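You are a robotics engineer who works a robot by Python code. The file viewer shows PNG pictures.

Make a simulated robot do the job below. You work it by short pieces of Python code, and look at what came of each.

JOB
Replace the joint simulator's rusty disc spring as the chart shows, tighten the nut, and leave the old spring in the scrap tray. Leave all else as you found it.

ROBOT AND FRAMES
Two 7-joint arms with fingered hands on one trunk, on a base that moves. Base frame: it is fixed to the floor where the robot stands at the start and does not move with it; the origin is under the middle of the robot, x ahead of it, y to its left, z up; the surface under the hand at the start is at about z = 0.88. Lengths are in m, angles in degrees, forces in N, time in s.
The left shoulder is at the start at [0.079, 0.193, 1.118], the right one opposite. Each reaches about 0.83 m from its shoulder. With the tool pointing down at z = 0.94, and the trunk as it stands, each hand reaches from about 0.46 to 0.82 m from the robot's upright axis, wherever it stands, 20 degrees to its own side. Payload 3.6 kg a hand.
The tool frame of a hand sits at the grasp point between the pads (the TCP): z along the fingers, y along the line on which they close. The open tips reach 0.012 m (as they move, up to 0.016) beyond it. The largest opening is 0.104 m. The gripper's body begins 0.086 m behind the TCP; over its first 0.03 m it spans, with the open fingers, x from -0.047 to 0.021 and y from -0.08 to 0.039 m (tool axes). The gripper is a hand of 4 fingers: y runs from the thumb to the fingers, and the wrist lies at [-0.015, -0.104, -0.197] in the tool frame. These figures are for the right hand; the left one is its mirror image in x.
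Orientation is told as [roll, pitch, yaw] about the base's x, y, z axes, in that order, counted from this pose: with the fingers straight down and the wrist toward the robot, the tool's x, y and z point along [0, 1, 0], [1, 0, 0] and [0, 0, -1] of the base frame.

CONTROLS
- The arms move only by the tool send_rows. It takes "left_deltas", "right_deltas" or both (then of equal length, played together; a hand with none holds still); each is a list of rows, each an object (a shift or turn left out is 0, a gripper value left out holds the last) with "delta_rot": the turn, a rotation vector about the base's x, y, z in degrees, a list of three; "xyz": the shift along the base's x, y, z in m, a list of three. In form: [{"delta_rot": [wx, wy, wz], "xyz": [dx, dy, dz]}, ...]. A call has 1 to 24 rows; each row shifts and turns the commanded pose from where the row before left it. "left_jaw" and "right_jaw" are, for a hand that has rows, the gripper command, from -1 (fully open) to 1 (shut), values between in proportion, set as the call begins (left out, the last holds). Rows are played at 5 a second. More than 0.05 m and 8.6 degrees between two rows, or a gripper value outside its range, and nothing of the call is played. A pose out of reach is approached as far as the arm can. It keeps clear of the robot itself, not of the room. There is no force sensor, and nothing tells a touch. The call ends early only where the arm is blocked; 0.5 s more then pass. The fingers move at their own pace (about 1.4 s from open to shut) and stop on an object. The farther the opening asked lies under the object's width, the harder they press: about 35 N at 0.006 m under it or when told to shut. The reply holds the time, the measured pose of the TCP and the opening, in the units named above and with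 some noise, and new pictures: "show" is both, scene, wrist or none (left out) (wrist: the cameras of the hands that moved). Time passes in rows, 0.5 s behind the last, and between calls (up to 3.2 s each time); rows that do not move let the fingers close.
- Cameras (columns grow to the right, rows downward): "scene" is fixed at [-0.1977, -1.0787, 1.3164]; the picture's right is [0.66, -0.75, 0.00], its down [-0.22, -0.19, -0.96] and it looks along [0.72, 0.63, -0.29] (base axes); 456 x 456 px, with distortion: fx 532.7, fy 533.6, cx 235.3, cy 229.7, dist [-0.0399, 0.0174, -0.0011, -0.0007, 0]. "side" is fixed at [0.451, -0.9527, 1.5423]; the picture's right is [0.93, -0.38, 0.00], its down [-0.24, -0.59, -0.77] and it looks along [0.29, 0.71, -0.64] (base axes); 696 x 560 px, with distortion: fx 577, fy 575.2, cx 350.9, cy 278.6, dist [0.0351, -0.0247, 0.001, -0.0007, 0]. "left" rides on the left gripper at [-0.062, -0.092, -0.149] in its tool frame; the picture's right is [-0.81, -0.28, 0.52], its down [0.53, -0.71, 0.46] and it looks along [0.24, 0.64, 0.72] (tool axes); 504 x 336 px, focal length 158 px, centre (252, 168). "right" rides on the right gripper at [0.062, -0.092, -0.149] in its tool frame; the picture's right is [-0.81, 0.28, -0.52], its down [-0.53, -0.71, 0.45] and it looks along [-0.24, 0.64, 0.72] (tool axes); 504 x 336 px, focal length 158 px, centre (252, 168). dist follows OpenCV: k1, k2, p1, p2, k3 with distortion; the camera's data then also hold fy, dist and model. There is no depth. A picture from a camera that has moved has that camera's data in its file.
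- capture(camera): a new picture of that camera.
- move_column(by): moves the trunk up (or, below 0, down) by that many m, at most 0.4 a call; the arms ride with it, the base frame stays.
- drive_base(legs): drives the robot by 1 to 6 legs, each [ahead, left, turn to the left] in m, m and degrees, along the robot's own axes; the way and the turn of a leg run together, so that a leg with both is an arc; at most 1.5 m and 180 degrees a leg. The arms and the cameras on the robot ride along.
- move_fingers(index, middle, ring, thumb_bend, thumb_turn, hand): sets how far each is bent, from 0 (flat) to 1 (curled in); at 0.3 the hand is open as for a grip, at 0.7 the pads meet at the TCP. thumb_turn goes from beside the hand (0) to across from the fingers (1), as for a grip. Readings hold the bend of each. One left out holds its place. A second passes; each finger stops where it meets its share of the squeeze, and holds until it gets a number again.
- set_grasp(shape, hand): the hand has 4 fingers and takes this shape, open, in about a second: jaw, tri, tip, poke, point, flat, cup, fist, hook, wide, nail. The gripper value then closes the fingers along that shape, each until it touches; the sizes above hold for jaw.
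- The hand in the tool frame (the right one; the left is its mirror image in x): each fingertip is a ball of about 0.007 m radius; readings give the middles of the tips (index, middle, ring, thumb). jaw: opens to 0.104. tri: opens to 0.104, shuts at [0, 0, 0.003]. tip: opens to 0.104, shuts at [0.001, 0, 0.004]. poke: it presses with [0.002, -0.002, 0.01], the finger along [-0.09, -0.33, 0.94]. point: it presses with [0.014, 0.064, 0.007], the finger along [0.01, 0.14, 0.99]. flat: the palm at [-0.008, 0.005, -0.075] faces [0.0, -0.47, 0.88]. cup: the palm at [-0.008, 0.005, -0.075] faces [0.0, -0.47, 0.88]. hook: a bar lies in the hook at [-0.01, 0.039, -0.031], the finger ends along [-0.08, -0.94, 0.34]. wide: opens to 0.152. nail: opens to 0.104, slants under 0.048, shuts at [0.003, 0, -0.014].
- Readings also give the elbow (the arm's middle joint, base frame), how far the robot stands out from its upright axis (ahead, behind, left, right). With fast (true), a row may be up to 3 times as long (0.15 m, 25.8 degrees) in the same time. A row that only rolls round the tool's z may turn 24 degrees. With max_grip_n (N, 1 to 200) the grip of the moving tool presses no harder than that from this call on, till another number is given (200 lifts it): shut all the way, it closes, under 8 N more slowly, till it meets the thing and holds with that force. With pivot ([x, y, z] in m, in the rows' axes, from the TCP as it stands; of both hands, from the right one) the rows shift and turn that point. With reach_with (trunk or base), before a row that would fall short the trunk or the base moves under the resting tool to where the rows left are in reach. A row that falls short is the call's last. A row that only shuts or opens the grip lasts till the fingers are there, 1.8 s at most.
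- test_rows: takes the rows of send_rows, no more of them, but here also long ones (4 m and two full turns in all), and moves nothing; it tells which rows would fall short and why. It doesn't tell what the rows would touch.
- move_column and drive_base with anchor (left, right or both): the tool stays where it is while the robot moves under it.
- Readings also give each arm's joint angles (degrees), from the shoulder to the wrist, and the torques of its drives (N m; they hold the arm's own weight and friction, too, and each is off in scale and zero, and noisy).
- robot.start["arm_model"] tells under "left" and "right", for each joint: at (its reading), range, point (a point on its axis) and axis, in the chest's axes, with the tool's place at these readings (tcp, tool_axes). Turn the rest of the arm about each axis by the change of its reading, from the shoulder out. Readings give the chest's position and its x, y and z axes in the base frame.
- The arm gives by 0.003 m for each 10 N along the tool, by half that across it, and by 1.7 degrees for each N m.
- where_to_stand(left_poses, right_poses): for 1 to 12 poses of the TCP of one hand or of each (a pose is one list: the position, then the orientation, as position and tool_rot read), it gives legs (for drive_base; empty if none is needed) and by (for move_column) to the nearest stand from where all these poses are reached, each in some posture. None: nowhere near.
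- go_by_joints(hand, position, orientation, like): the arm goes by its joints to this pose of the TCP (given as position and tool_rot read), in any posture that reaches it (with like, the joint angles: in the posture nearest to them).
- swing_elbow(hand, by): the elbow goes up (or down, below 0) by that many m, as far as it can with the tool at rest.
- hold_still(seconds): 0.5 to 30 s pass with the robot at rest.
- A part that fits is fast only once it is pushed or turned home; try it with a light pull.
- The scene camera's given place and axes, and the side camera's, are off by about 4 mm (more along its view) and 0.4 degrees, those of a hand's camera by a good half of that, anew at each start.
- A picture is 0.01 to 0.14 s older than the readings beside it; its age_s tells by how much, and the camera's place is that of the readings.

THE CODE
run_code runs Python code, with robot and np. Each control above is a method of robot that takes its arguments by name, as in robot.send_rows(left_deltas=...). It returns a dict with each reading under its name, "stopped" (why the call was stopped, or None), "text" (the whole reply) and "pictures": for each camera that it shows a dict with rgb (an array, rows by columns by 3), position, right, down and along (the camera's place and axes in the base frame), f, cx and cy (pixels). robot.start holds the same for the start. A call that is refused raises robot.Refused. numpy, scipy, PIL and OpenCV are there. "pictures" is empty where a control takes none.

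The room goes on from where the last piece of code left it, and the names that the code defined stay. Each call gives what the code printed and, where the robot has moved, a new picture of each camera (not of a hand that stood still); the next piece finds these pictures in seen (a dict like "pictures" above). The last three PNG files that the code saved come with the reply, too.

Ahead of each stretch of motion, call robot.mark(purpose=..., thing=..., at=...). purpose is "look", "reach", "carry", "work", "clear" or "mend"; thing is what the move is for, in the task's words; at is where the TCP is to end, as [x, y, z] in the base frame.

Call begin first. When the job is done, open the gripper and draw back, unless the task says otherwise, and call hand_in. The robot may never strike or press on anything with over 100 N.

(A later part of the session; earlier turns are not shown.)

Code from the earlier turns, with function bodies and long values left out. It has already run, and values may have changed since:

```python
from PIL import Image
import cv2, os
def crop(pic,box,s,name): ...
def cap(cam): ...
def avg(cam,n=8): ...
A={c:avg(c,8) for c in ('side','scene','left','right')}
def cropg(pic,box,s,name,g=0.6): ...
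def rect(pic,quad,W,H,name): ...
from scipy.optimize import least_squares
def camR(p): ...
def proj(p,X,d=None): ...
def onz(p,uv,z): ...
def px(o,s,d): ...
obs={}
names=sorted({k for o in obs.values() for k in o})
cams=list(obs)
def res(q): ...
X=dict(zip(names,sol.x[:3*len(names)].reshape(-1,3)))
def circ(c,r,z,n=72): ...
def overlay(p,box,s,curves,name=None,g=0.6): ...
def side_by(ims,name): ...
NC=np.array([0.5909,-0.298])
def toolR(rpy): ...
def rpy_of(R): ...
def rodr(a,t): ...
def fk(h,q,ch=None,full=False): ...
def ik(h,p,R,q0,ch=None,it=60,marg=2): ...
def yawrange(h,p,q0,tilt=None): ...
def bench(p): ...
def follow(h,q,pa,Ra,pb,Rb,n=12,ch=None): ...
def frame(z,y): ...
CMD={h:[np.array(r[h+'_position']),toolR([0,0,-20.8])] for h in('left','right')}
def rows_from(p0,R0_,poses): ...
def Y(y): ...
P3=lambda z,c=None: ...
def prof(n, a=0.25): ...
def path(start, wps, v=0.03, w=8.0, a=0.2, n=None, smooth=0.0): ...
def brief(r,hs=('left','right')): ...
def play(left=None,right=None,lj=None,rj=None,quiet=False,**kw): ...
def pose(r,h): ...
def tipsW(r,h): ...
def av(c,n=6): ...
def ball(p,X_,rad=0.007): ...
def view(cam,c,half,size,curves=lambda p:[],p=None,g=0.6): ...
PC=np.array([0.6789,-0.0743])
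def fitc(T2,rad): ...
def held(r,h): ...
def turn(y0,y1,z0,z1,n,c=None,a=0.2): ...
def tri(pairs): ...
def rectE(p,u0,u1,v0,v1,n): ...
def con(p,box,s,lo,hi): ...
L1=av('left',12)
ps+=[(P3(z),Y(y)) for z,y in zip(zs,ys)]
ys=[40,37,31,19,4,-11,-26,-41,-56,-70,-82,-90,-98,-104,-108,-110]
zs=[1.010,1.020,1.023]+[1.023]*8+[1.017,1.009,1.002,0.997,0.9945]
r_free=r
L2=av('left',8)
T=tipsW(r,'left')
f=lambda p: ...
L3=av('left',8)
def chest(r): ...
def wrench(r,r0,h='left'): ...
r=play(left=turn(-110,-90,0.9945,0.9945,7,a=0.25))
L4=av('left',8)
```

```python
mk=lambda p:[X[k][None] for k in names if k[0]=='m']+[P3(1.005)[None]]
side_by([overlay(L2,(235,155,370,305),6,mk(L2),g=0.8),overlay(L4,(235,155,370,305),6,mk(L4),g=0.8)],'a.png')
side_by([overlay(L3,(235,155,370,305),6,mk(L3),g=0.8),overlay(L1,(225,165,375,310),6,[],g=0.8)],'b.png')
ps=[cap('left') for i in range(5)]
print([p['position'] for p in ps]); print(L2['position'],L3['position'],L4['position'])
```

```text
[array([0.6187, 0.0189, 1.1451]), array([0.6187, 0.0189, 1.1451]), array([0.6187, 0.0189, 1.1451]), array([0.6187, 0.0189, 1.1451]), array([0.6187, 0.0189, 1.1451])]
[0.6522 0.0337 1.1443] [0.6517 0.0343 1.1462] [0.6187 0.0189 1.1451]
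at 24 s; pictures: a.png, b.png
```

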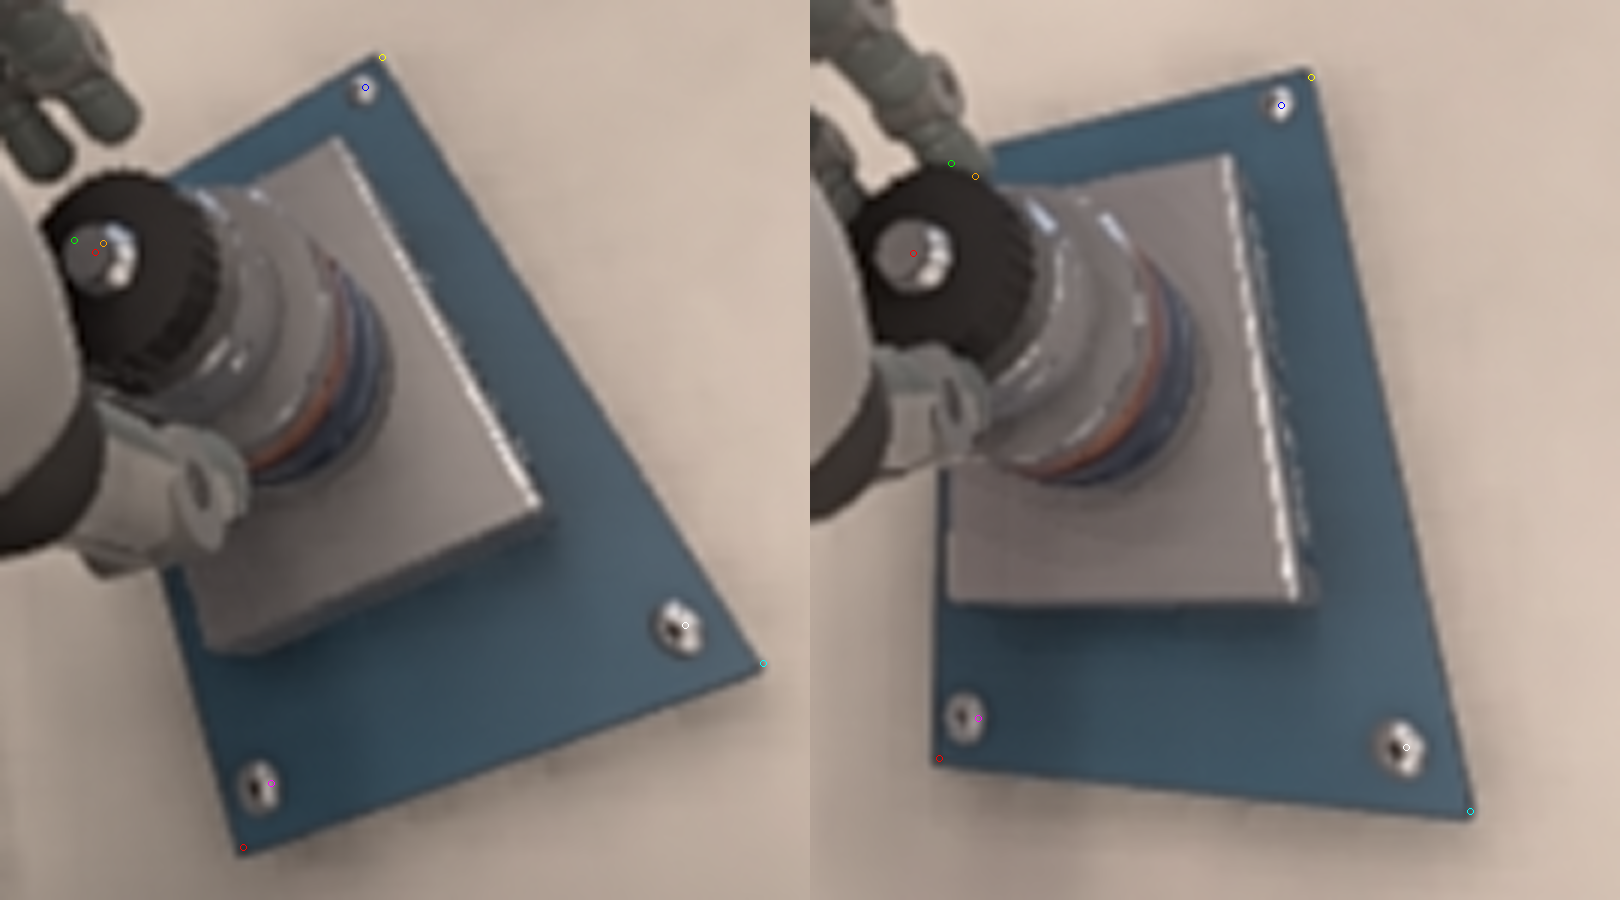

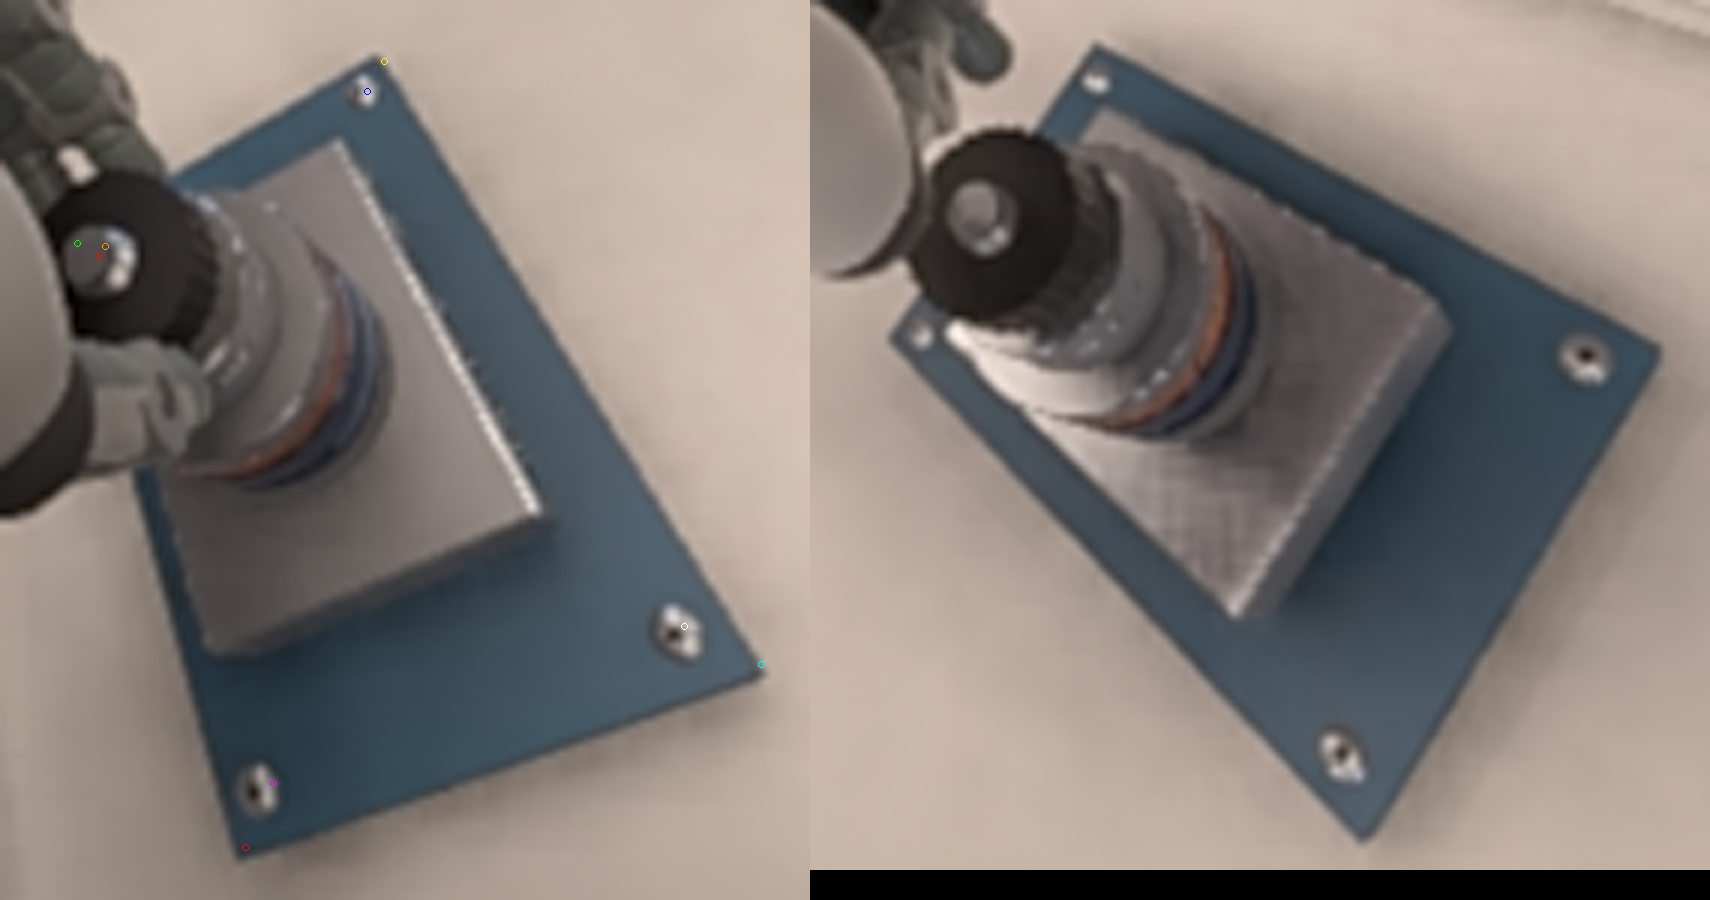

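```python
VW=[(A[c],c,obs[c]) for c in cams]
VW+=[(L2,'left',px((235,155),6,dict(mcFR=(379,52),msFR=(362,88),mcFL=(765,668),msFL=(678,628),mcBL=(238,857),msBL=(258,787),top=(86,255)))),
(L4,'left',px((235,155),6,dict(mcFR=(498,67),msFR=(467,103),mcFL=(664,821),msFL=(590,748),mcBL=(121,765),msBL=(154,717),top=(91,252)))),
(L3,'left',px((235,155),6,dict(mcFR=(380,55),msFR=(363,91),mcFL=(765,675),msFL=(677,633),mcBL=(237,860),msBL=(258,790),top=(86,258)))),
(L1,'left',px((225,165),6,dict(mcBL=(285,43),msBL=(287,80),mcBR=(852,350),msBR=(775,360),mcFR=(555,841),msFR=(532,755),mcFL=(79,340),msFL=(112,335),top=(160,207))))]
def model(g):
    Xm={}; 
    def rectp(pre,c,yaw,a,b,z):
        u=np.array([np.cos(yaw),np.sin(yaw),0]); v=np.array([-u[1],u[0],0])
        for k,(i,j) in dict(FL=(-1,1),FR=(-1,-1),BL=(1,1),BR=(1,-1)).items(): Xm[pre+k]=np.r_[c,z]+i*a/2*u+j*b/2*v
    rectp('mc',g[0:2],g[2],g[3],g[4],g[5]); rectp('ms',g[0:2],g[2],g[6],g[7],g[8]); Xm['top']=np.r_[g[0:2],g[9]]
    rectp('hc',g[10:12],g[2],g[12],g[13],g[14]); rectp('hs',g[10:12],g[2],g[15],g[16],g[17]); Xm['hole']=g[18:21]; rectp('b',g[0:2],g[2],g[21],g[22],g[23]); return Xm
g0=np.r_[PC,np.radians(-21.3),.12,.17,.888,.1,.15,.891,1.005,NC,.08,.1,.882,.06,.08,.884,NC,.901,.08,.09,.916]
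def vcorr(p,d,e):
    # mount error d plus a pose error e (shift, turn about the TCP) in camera axes
    tc=np.array([0.,0.04,0.18]); return np.r_[d[:3]+e[:3]+np.cross(np.radians(e[3:]),tc),d[3:]+e[3:]]
def res2(q):
    Xm=model(q[:24]); Dd=dict(zip(cams,q[24:48].reshape(4,6))); Ee=q[48:].reshape(-1,6); r_=[]
    for i,(p,c,o) in enumerate(VW):
        ks=list(o); d=vcorr(p,Dd[c],Ee[i]) if c in('left','right') else Dd[c]
        r_+=list(((proj(p,[Xm[k] for k in ks],d)-np.array([o[k] for k in ks]))/0.35).ravel()); r_+=list(Ee[i,:3]/0.0006)+list(Ee[i,3:]/0.1)
    for c in cams:
        s=1 if c in('side','scene') else .55; r_+=list(Dd[c][:3]/(0.003*s))+list(Dd[c][3:]/(0.35*s))
    return np.array(r_)
sol=least_squares(res2,np.r_[g0,np.zeros(24+6*len(VW))],x_scale='jac'); G=sol.x[:24]; print(G,np.sqrt(np.mean(sol.fun**2)))
D=dict(zip(cams,sol.x[24:48].reshape(4,6))); print(D); Ee=sol.x[48:].reshape(-1,6); print(Ee[:,:3]*1000); X=model(G)
for i,(p,c,o) in enumerate(VW): p['corr']=vcorr(p,D[c],Ee[i]) if c in('left','right') else D[c]
def unwrap(p,c,rad,a0,a1,z0,z1,n=1200,m=150):
    a,z=np.meshgrid(np.radians(np.linspace(a0,a1,n)),np.linspace(z1,z0,m))
    uv=(proj(p,np.stack([c[0]+rad*np.cos(a).ravel(),c[1]+rad*np.sin(a).ravel(),z.ravel()],1))-.5).reshape(m,n,2).astype(np.float32)
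    return cv2.remap(p['f32'].mean(2),uv[...,0],uv[...,1],cv2.INTER_CUBIC)
U=[unwrap(p,G[:2],.018,40,200,.984,1.004) for p in(L2,L3,L4)]
Image.fromarray(np.clip((np.vstack(U)-5)*6,0,255).astype(np.uint8)).save('a.png')
```

```text
[ 0.6782 -0.0746 -0.3728  0.1186  0.1683  0.8927  0.0983  0.1476  0.8954  1.0088  0.5906 -0.2975  0.0781  0.0977  0.8859  0.0578  0.0781  0.8872  0.5911
 -0.298   0.9043  0.078   0.1011  0.9201] 0.7718294985792886
{'side': array([-0.0023, -0.0013,  0.0017,  0.0718, -0.01  , -0.1673]), 'left': array([-0.0011, -0.0019,  0.0053, -0.1432,  0.0894, -0.0354]), 'right': array([ 0.0015,  0.0009, -0.0027,  0.0013, -0.0543,  0.1899]), 'scene': array([-0.0004, -0.0007,  0.001 , -0.0003,  0.0512,  0.3542])}
[[-0.     -0.     -0.    ]
 [-0.1741 -0.1576 -0.3632]
 [ 0.1995  0.1224 -0.3581]
 [ 0.      0.      0.    ]
 [-0.3817 -0.2588 -0.3805]
 [ 0.1217  0.4011  0.2124]
 [ 0.1143 -0.1784  0.531 ]
 [ 0.1685 -0.0597  0.7062]]
at 24 s; pictures: a.png
```

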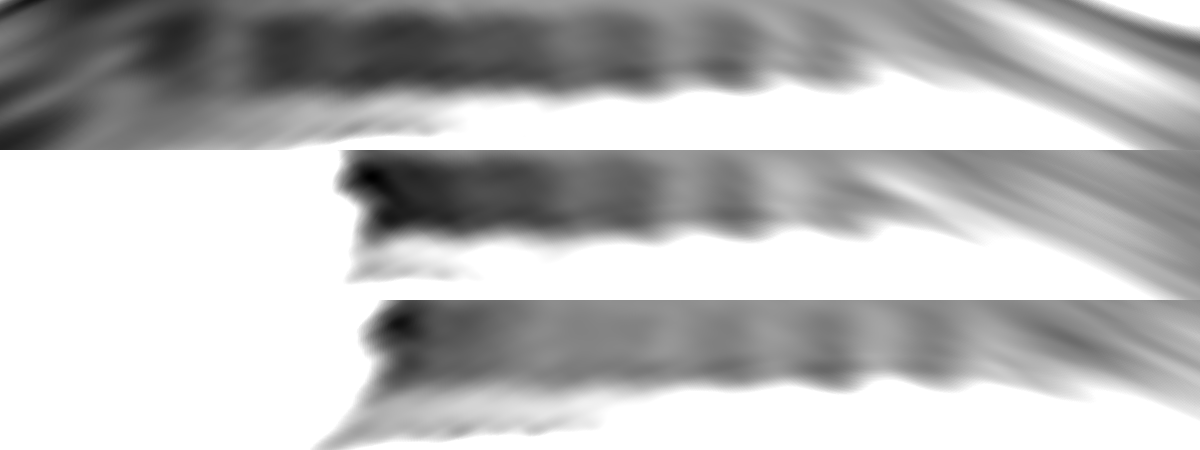

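```python
r=play(left=turn(-90,-83,0.9945,0.9945,3,a=0.3)); held(r,'left')
L5=av('left',8)
def refit(p,pts):
    # small turn of the picture's pose so that the given points fall on their pixels
    pass
def fit_stud(p):
    return proj(p,X['top'])[0]
L5['corr']=L4['corr']
U=[unwrap(p,G[:2],.018,40,200,.984,1.004) for p in(L3,L4,L5)]
Image.fromarray(np.clip((np.vstack(U)-5)*6,0,255).astype(np.uint8)).save('a.png')
mk=lambda p:[X[k][None] for k in names if k[0]=='m']+[X['top'][None]]
side_by([overlay(L4,(235,155,370,305),6,mk(L4),g=0.6),overlay(L5,(235,155,370,305),6,mk(L5),g=0.6)],'b.png')
```

```text
t 24.8 stopped None
left [0.6906, -0.0732, 0.9941] [0.7, -0.4, -82.5] w 0.021 err mm [11.7  1.1 -0.4]
  tips [[-0.0065, 0.0218, 0.0044], [0.0095, 0.0101, 0.0003], [0.0253, -0.0051, -0.0655], [0.0087, -0.01, -0.0016]] bend [0.59, 0.7, 1.0, 0.62, 1.0]
  q [127.4, 47.9, -84.5, 90.1, 105.9, -64.1, -20.9] tau [13.52, -6.28, 7.4, 9.46, 6.2, -1.83, 0.45]
centre in tool [-0.0096  0.0008  0.0004] radius 0.0212 world [ 0.6812 -0.0752  0.9936]
at 25 s; pictures: scene, left, side, a.png, b.png
```

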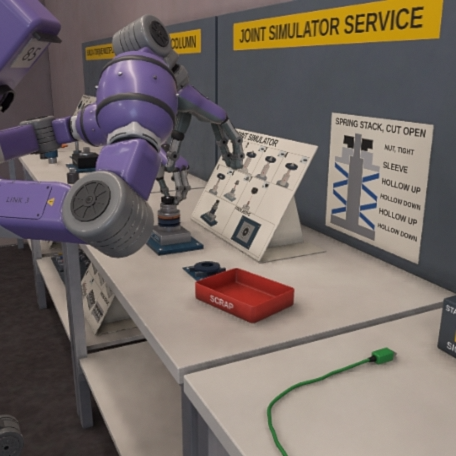

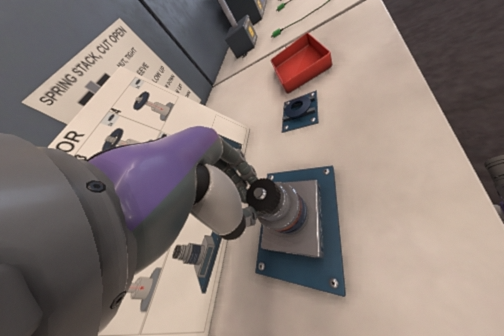

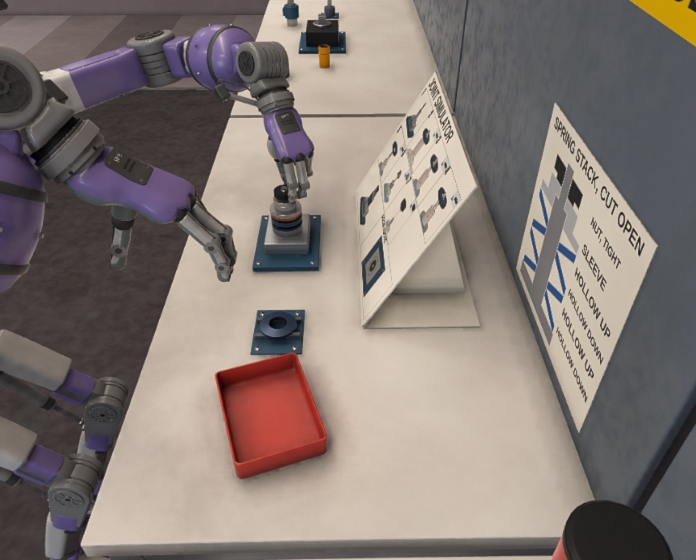

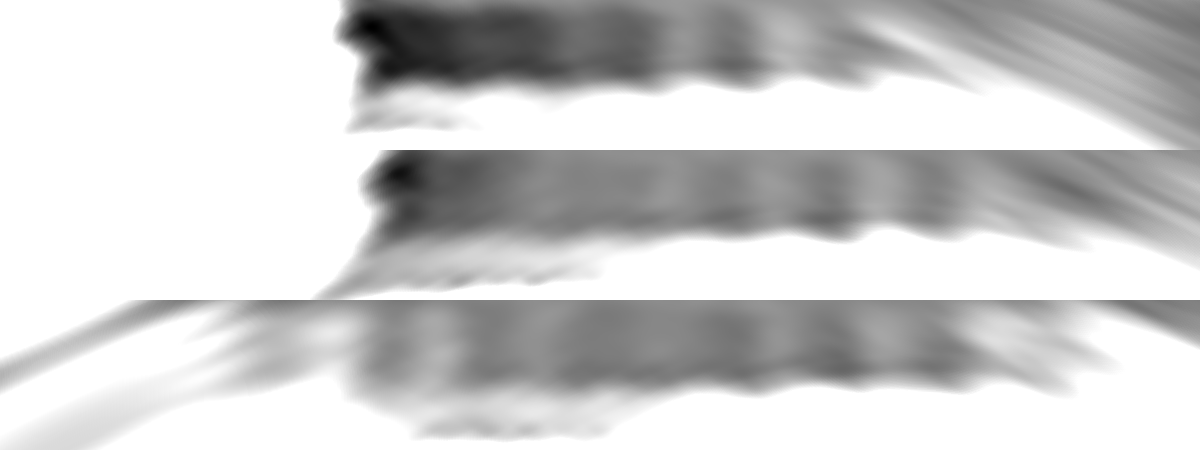

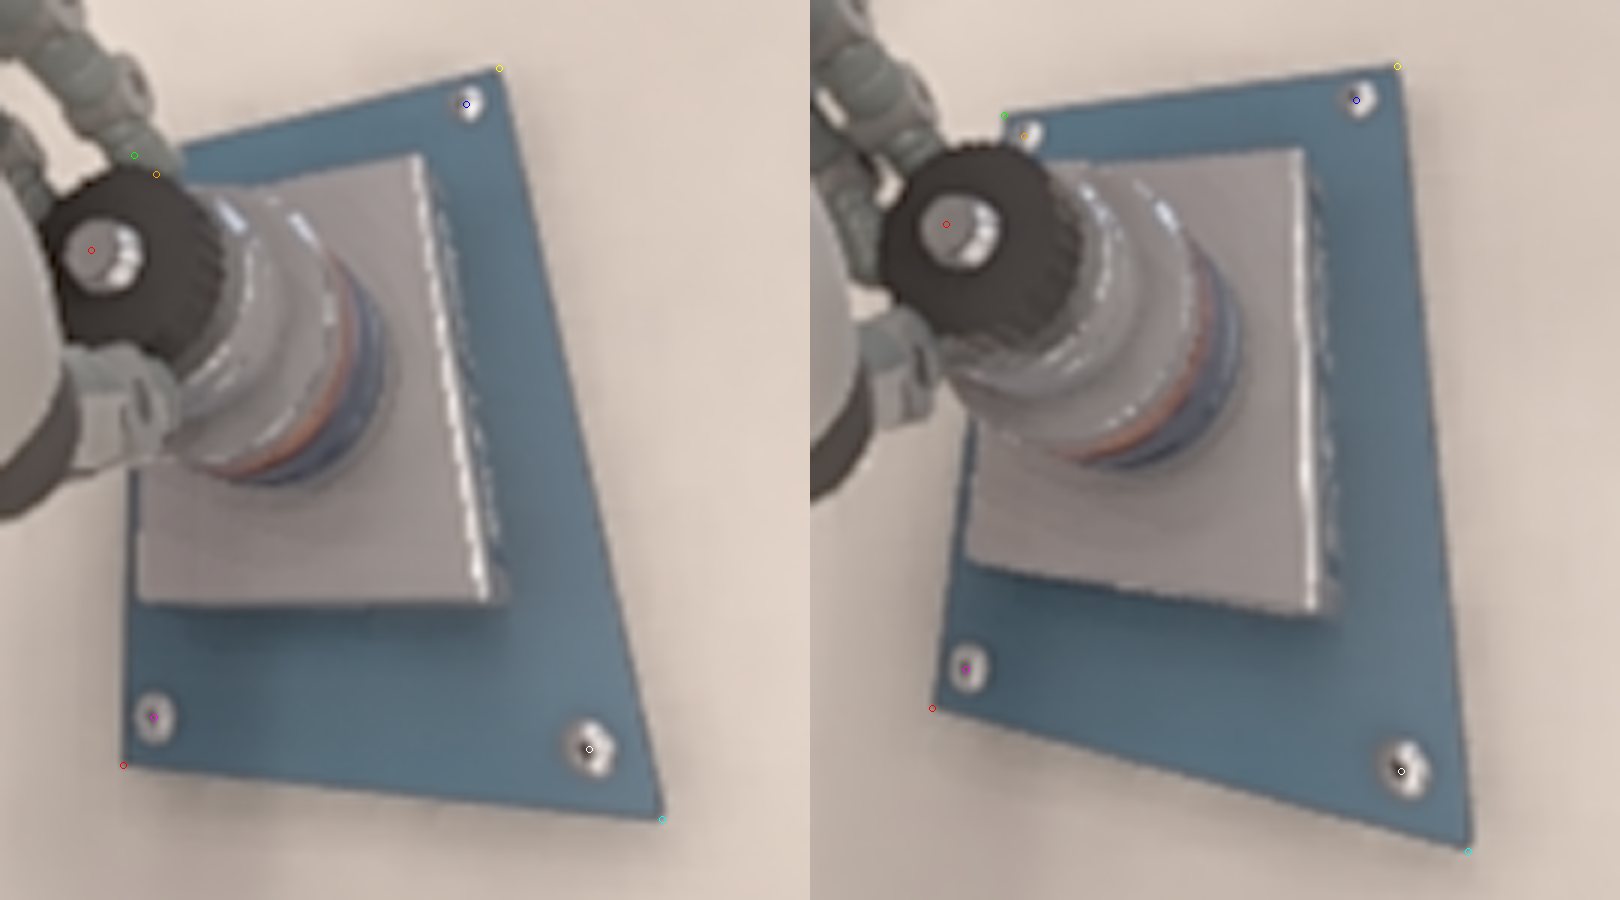

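```python
r_slip=r; wrench(r_slip,r_free)
robot.mark(purpose='mend',thing='nut: slipped grip, take it again with thumb and middle finger',at=[*PC,0.9965])
r=robot.move_fingers(index=0.36,middle=0.47,thumb_bend=0.47,hand='left'); brief(r,['left']); r_free=r
wrench(r_slip,r_free)
r=robot.move_fingers(thumb_turn=0.9,hand='left'); brief(r,['left'])
```

```text
force on world [-31.4   0.9  -3.5] moment [-1.37 -0.8  -0.19]
t 26.1 stopped None
left [0.6796, -0.0748, 0.9958] [0.2, 0.1, -83.2] w 0.0727 err mm [ 0.7 -0.5  1.3]
  tips [[-0.007, 0.051, 0.0039], [0.0098, 0.0358, 0.002], [0.0253, -0.0051, -0.0655], [0.0081, -0.0362, 0.0017]] bend [0.36, 0.48, 1.0, 0.5, 1.0]
  q [127.5, 47.8, -84.7, 91.2, 106.2, -64.6, -20.3] tau [16.81, -1.74, 9.84, -2.16, 0.24, 0.48, 0.05]
force on world [-33.9   1.7  -4.3] moment [-1.49 -1.02 -0.23]
t 27.1 stopped None
left [0.6795, -0.075, 0.9958] [0.2, 0.1, -83.3] w 0.0752 err mm [ 0.6 -0.7  1.3]
  tips [[-0.0061, 0.0509, 0.0042], [0.0109, 0.0373, 0.0039], [0.0253, -0.0051, -0.0655], [-0.0144, -0.0393, 0.0027]] bend [0.36, 0.47, 1.0, 0.47, 0.92]
  q [127.5, 47.8, -84.7, 91.2, 106.2, -64.6, -20.3] tau [16.19, -1.59, 9.6, -1.85, 0.28, 0.51, 0.08]
at 27 s; pictures: scene, right, left, side
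```

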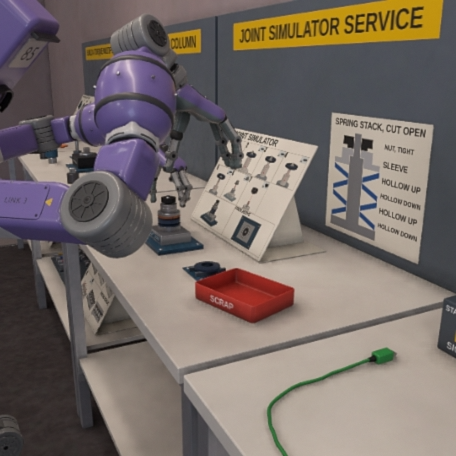

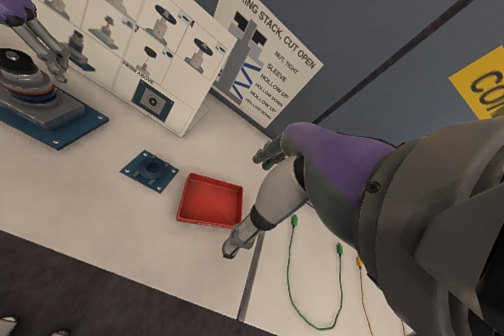

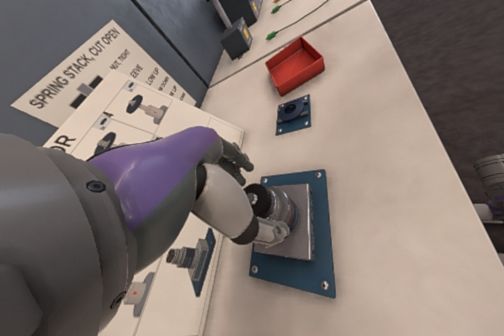

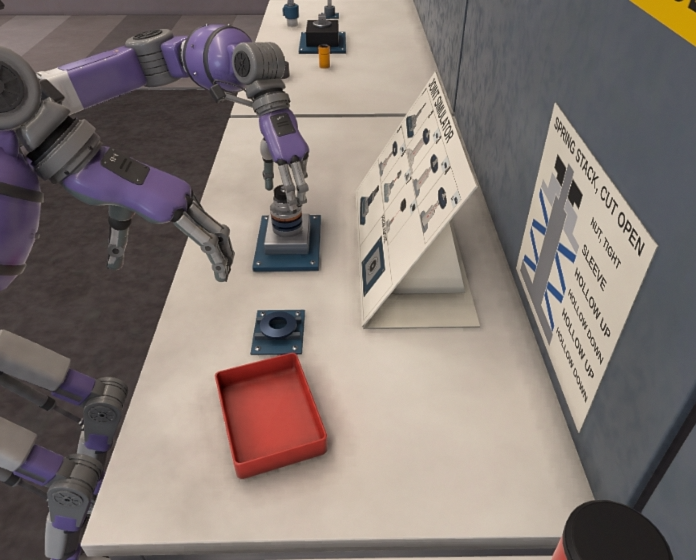

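```python
r_free=r
L6=av('left',8)
robot.mark(purpose='work',thing='nut: break loose',at=[*PC,0.9955])
r=robot.move_fingers(middle=0.66,thumb_bend=0.66,hand='left'); brief(r,['left']); wrench(r,r_free)
L7=av('left',8)
def pnp(p,pts,box=(235,155),s=6):
    pass
U=[unwrap(p,G[:2],.018,40,200,.984,1.004) for p in(L3,L6,L7)]
Image.fromarray(np.clip((np.vstack(U)-5)*6,0,255).astype(np.uint8)).save('a.png')
side_by([overlay(L6,(225,150,315,250),8,mk(L6),g=0.5),overlay(L7,(225,150,315,250),8,mk(L7),g=0.5)],'b.png')
```

```text
t 28.4 stopped None
left [0.6786, -0.0749, 0.9968] [0.3, -0.1, -83.4] w 0.0546 err mm [-0.3 -0.6  2.3]
  tips [[-0.0061, 0.0509, 0.0042], [0.0119, 0.0202, 0.0075], [0.0253, -0.0051, -0.0655], [-0.0149, -0.0178, 0.004]] bend [0.36, 0.57, 1.0, 0.65, 0.94]
  q [127.5, 48.0, -84.5, 91.3, 106.3, -64.5, -20.6] tau [14.52, -2.07, 9.27, -1.19, 0.43, 0.81, 0.17]
force on world [-1.3 -1.8 -2.6] moment [-0.25 -0.22  0.19]
at 28 s; pictures: scene, left, side, a.png, b.png
```

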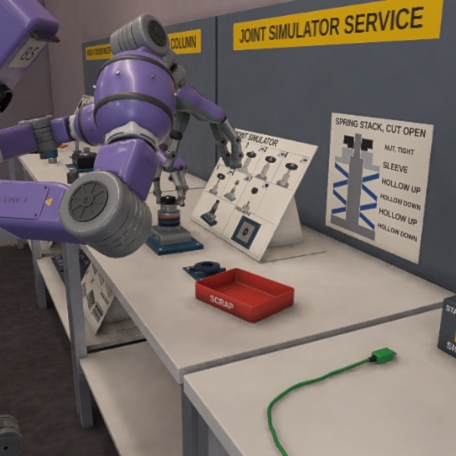

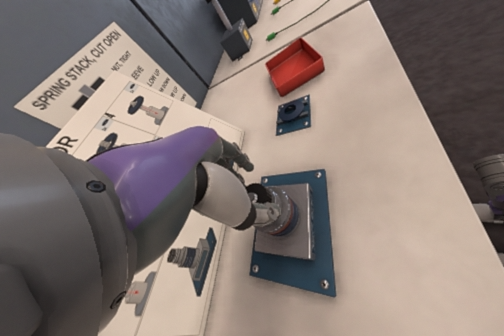

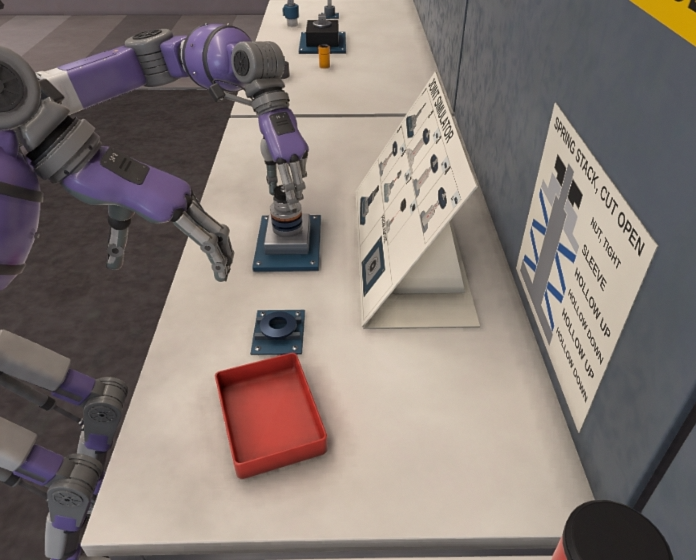

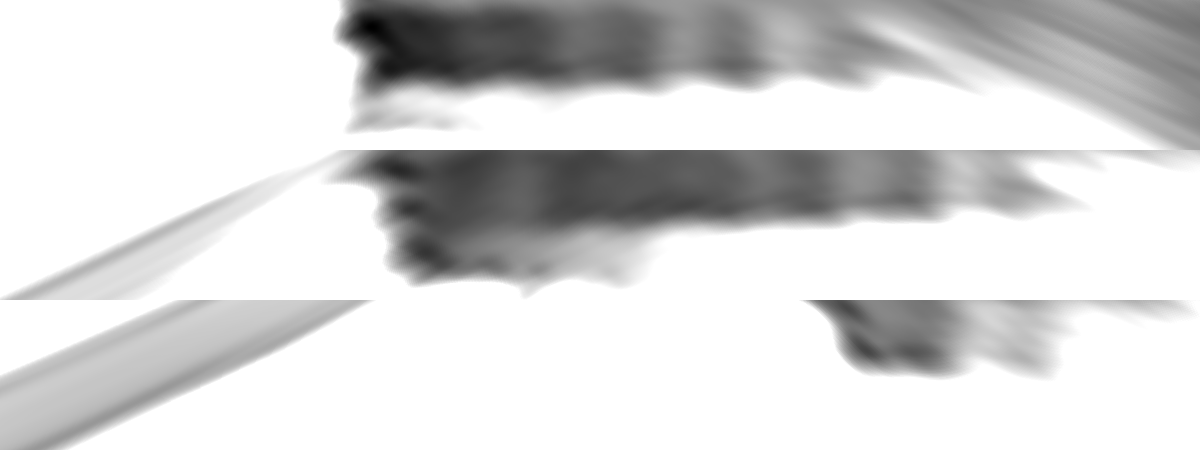

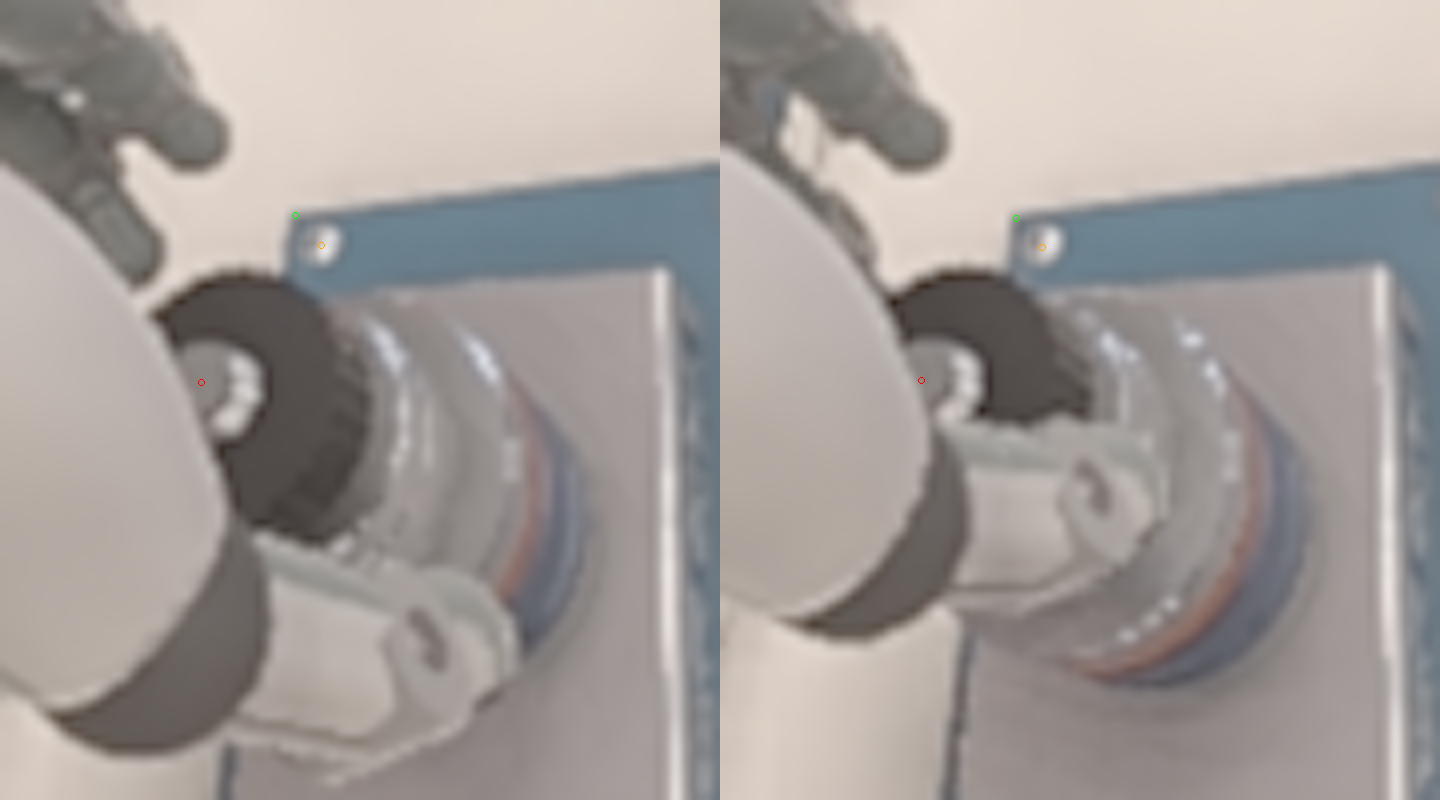

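```python
r=robot.move_fingers(middle=0.76,thumb_bend=0.78,hand='left'); brief(r,['left']); wrench(r,r_free)
L8=av('left',8)
side_by([overlay(L7,(225,150,315,250),8,mk(L7),g=0.5),overlay(L8,(225,150,315,250),8,mk(L8),g=0.5)],'b.png')
T=tipsW(r,'left')
f=lambda p:[ball(p,T[i]) for i in(0,1,3)]
side_by([view('side',P3(1.01),.05,700,f),view('scene',P3(1.01),.05,700,f)],'a.png')
```

```text
t 29.7 stopped None
left [0.6789, -0.0797, 0.9973] [0.3, -0.5, -83.3] w 0.0283 err mm [ 0.  -5.4  2.8]
  tips [[-0.0061, 0.0509, 0.0042], [0.0126, 0.0157, 0.0079], [0.0253, -0.0051, -0.0655], [-0.0192, 0.0113, -0.0065]] bend [0.36, 0.61, 1.0, 0.81, 0.92]
  q [127.6, 47.6, -84.5, 91.2, 106.3, -64.2, -20.2] tau [14.24, 1.7, 6.26, -2.96, -0.67, -1.15, 0.05]
force on world [ 0.7  7.1 -4.9] moment [0.04 0.02 0.18]
at 30 s; pictures: scene, left, side, b.png, a.png
```

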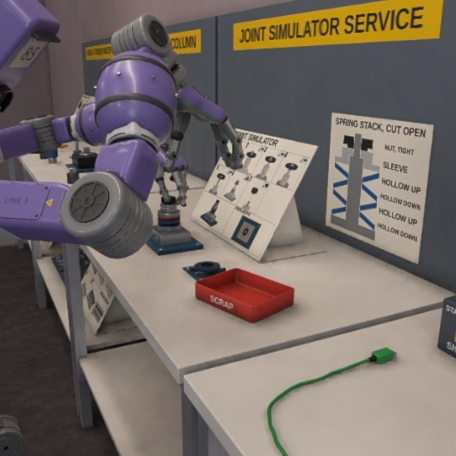

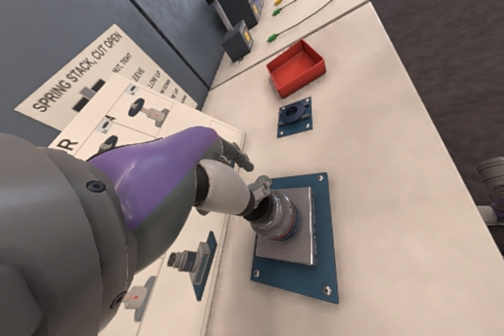

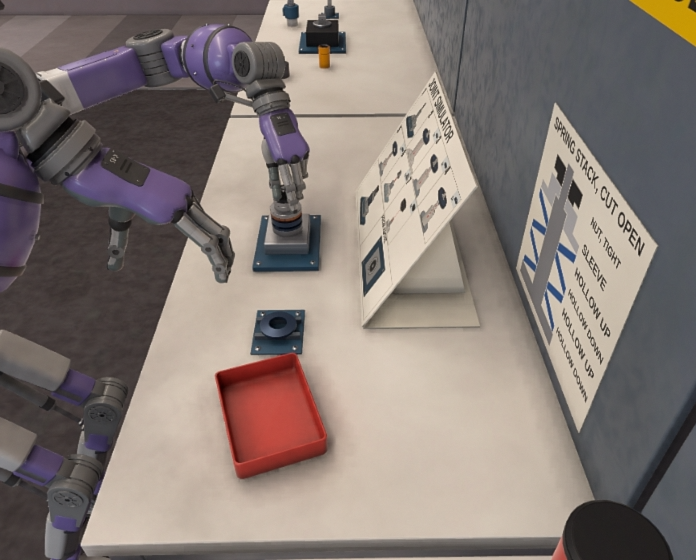

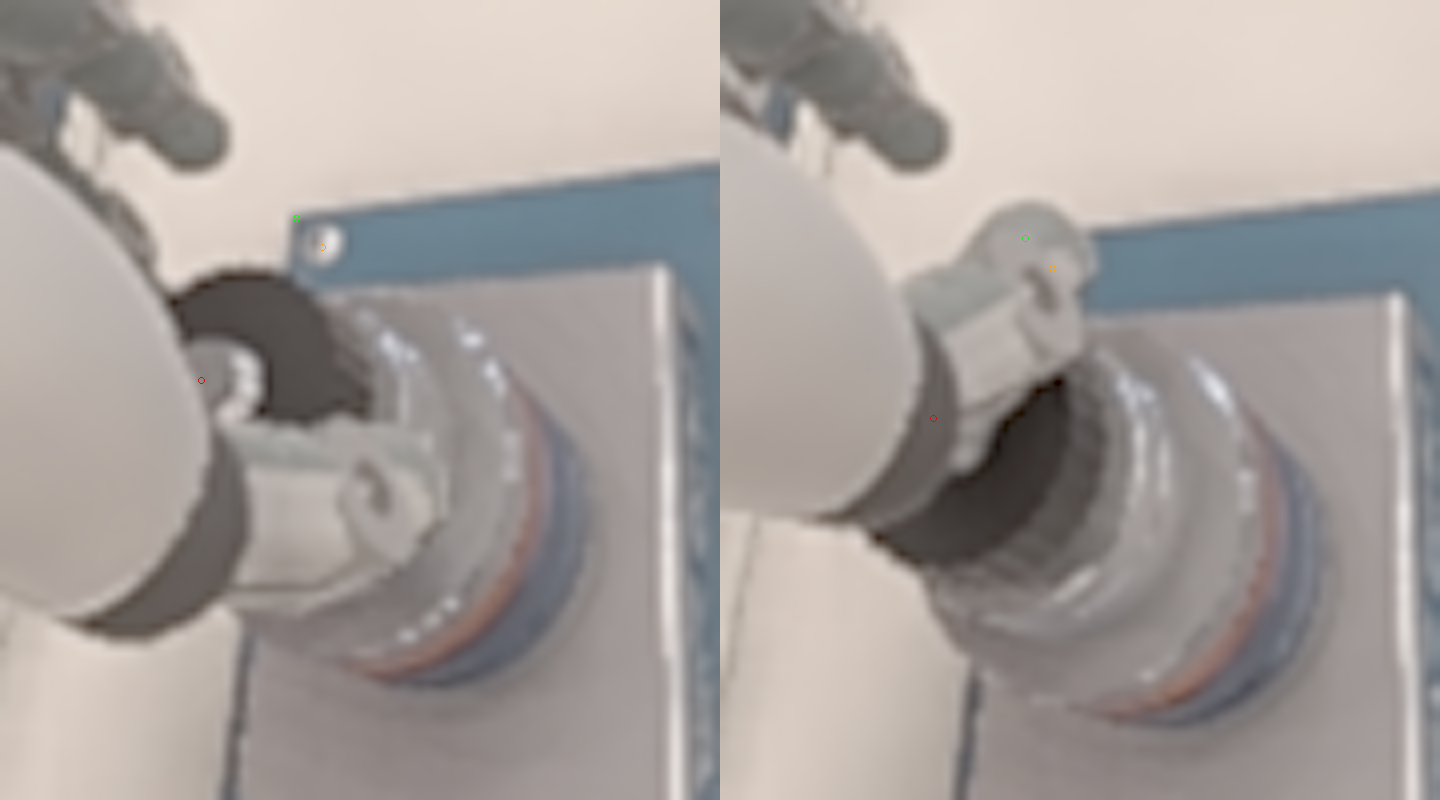

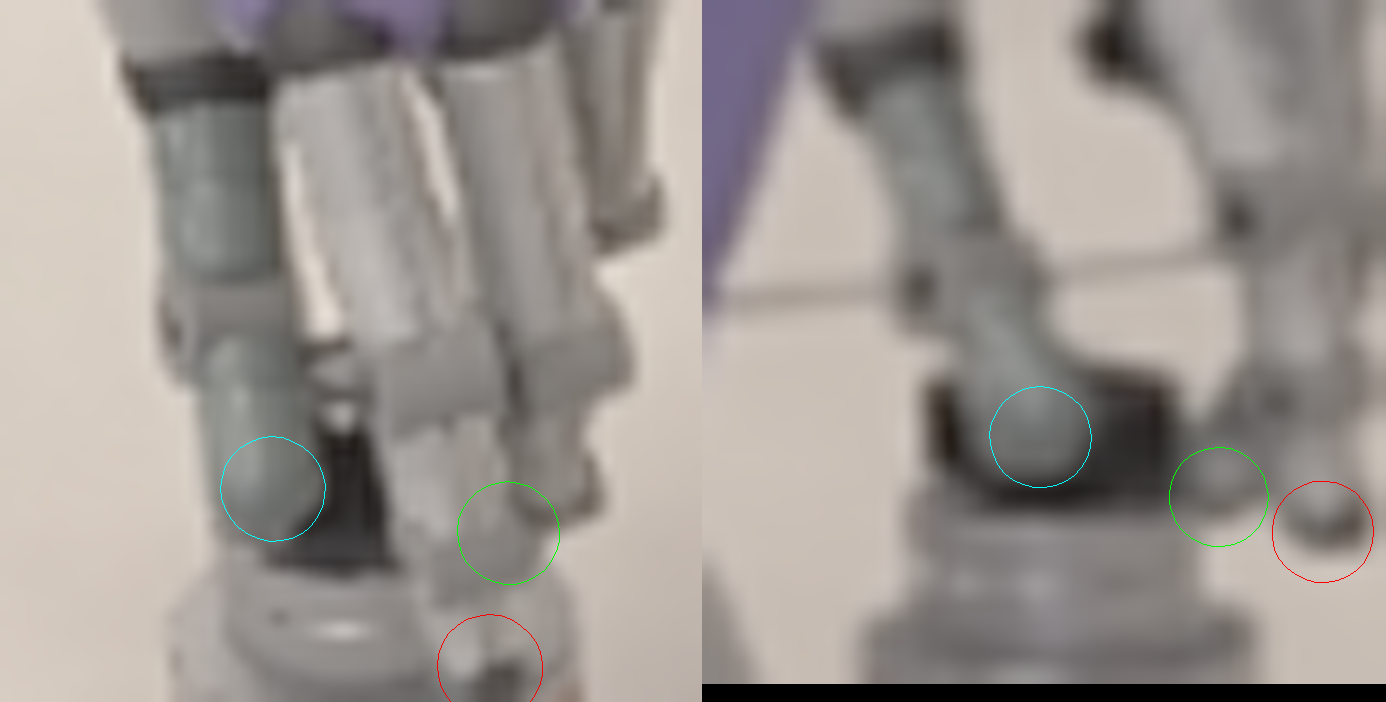

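```python
L8=av('left',16)
U=[unwrap(p,G[:2],.018,40,200,.988,1.008) for p in(L2,L4,L5,L6,L8)]
Image.fromarray(np.clip((np.vstack(U)-5)*6,0,255).astype(np.uint8)).save('a.png')
for u in U:
    s=u[45:100].mean(0); s=s-cv2.GaussianBlur(s[None],(0,0),60)[0]; a=np.linspace(40,200,1200); m=(a>105)&(a<150)
    z=np.sum((s*np.exp(1j*a*2*np.pi/13.85))[m]*np.hanning(m.sum())); print(round(abs(z)/m.sum(),2),round(np.angle(z)/2/np.pi*13.85,1))
B2={c:av(c,12) for c in('side','scene')}
side_by([cropg(A['scene'],(152,190,186,224),20,None),cropg(B2['scene'],(152,190,186,224),20,None)],'b.png')
```

```text
0.69 5.5
0.31 4.4
0.27 3.7
0.07 0.4
0.17 0.0
at 30 s; pictures: a.png, b.png
```

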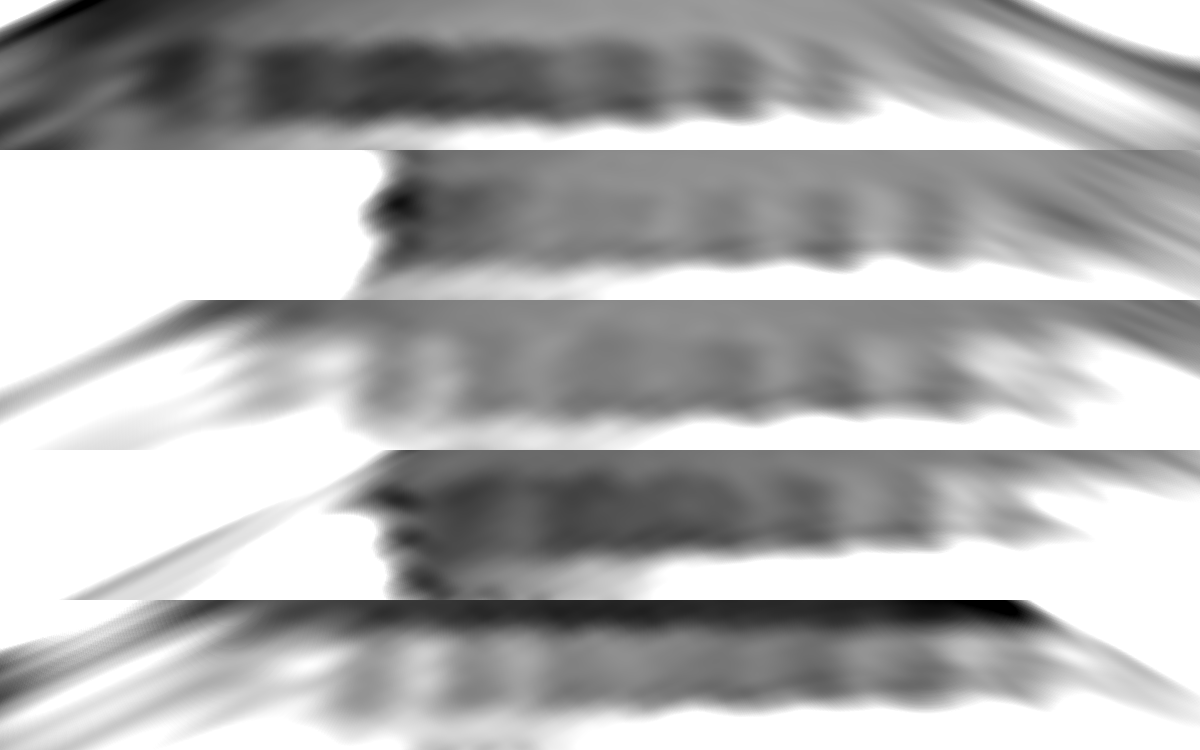

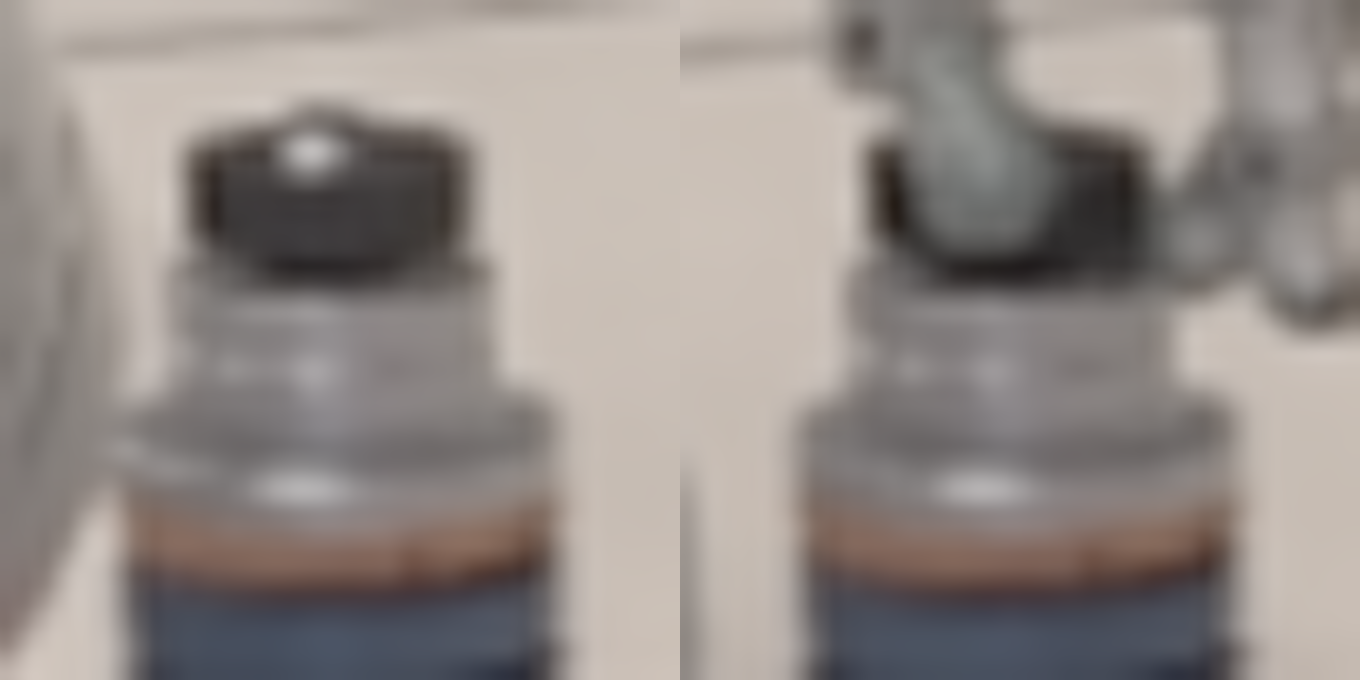

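```python
robot.mark(purpose='mend',thing='nut: slipped grip, take it again with three tips, thumb leading',at=[*PC,0.996])
r=robot.move_fingers(index=0.5,middle=0.5,thumb_bend=0.5,thumb_turn=0.945,hand='left'); brief(r,['left']); r_free=r
L9=av('left',8)
side_by([overlay(L9,(225,150,315,250),8,mk(L9),g=0.5),cropg(A['left'],(300,148,350,170),14,None)],'b.png')
```

```text
t 31.0 stopped None
left [0.6797, -0.0752, 0.9947] [0.1, 0.1, -83.2] w 0.0549 err mm [ 0.8 -0.9  0.2]
  tips [[-0.0059, 0.0328, 0.0038], [0.0103, 0.032, 0.0049], [0.0253, -0.0051, -0.0655], [-0.0078, -0.037, 0.0026]] bend [0.5, 0.5, 1.0, 0.47, 0.95]
  q [127.5, 47.9, -84.6, 91.2, 106.3, -64.6, -20.3] tau [16.74, -2.01, 9.48, -1.77, 0.29, 0.53, 0.04]
at 31 s; pictures: scene, left, side, b.png
```

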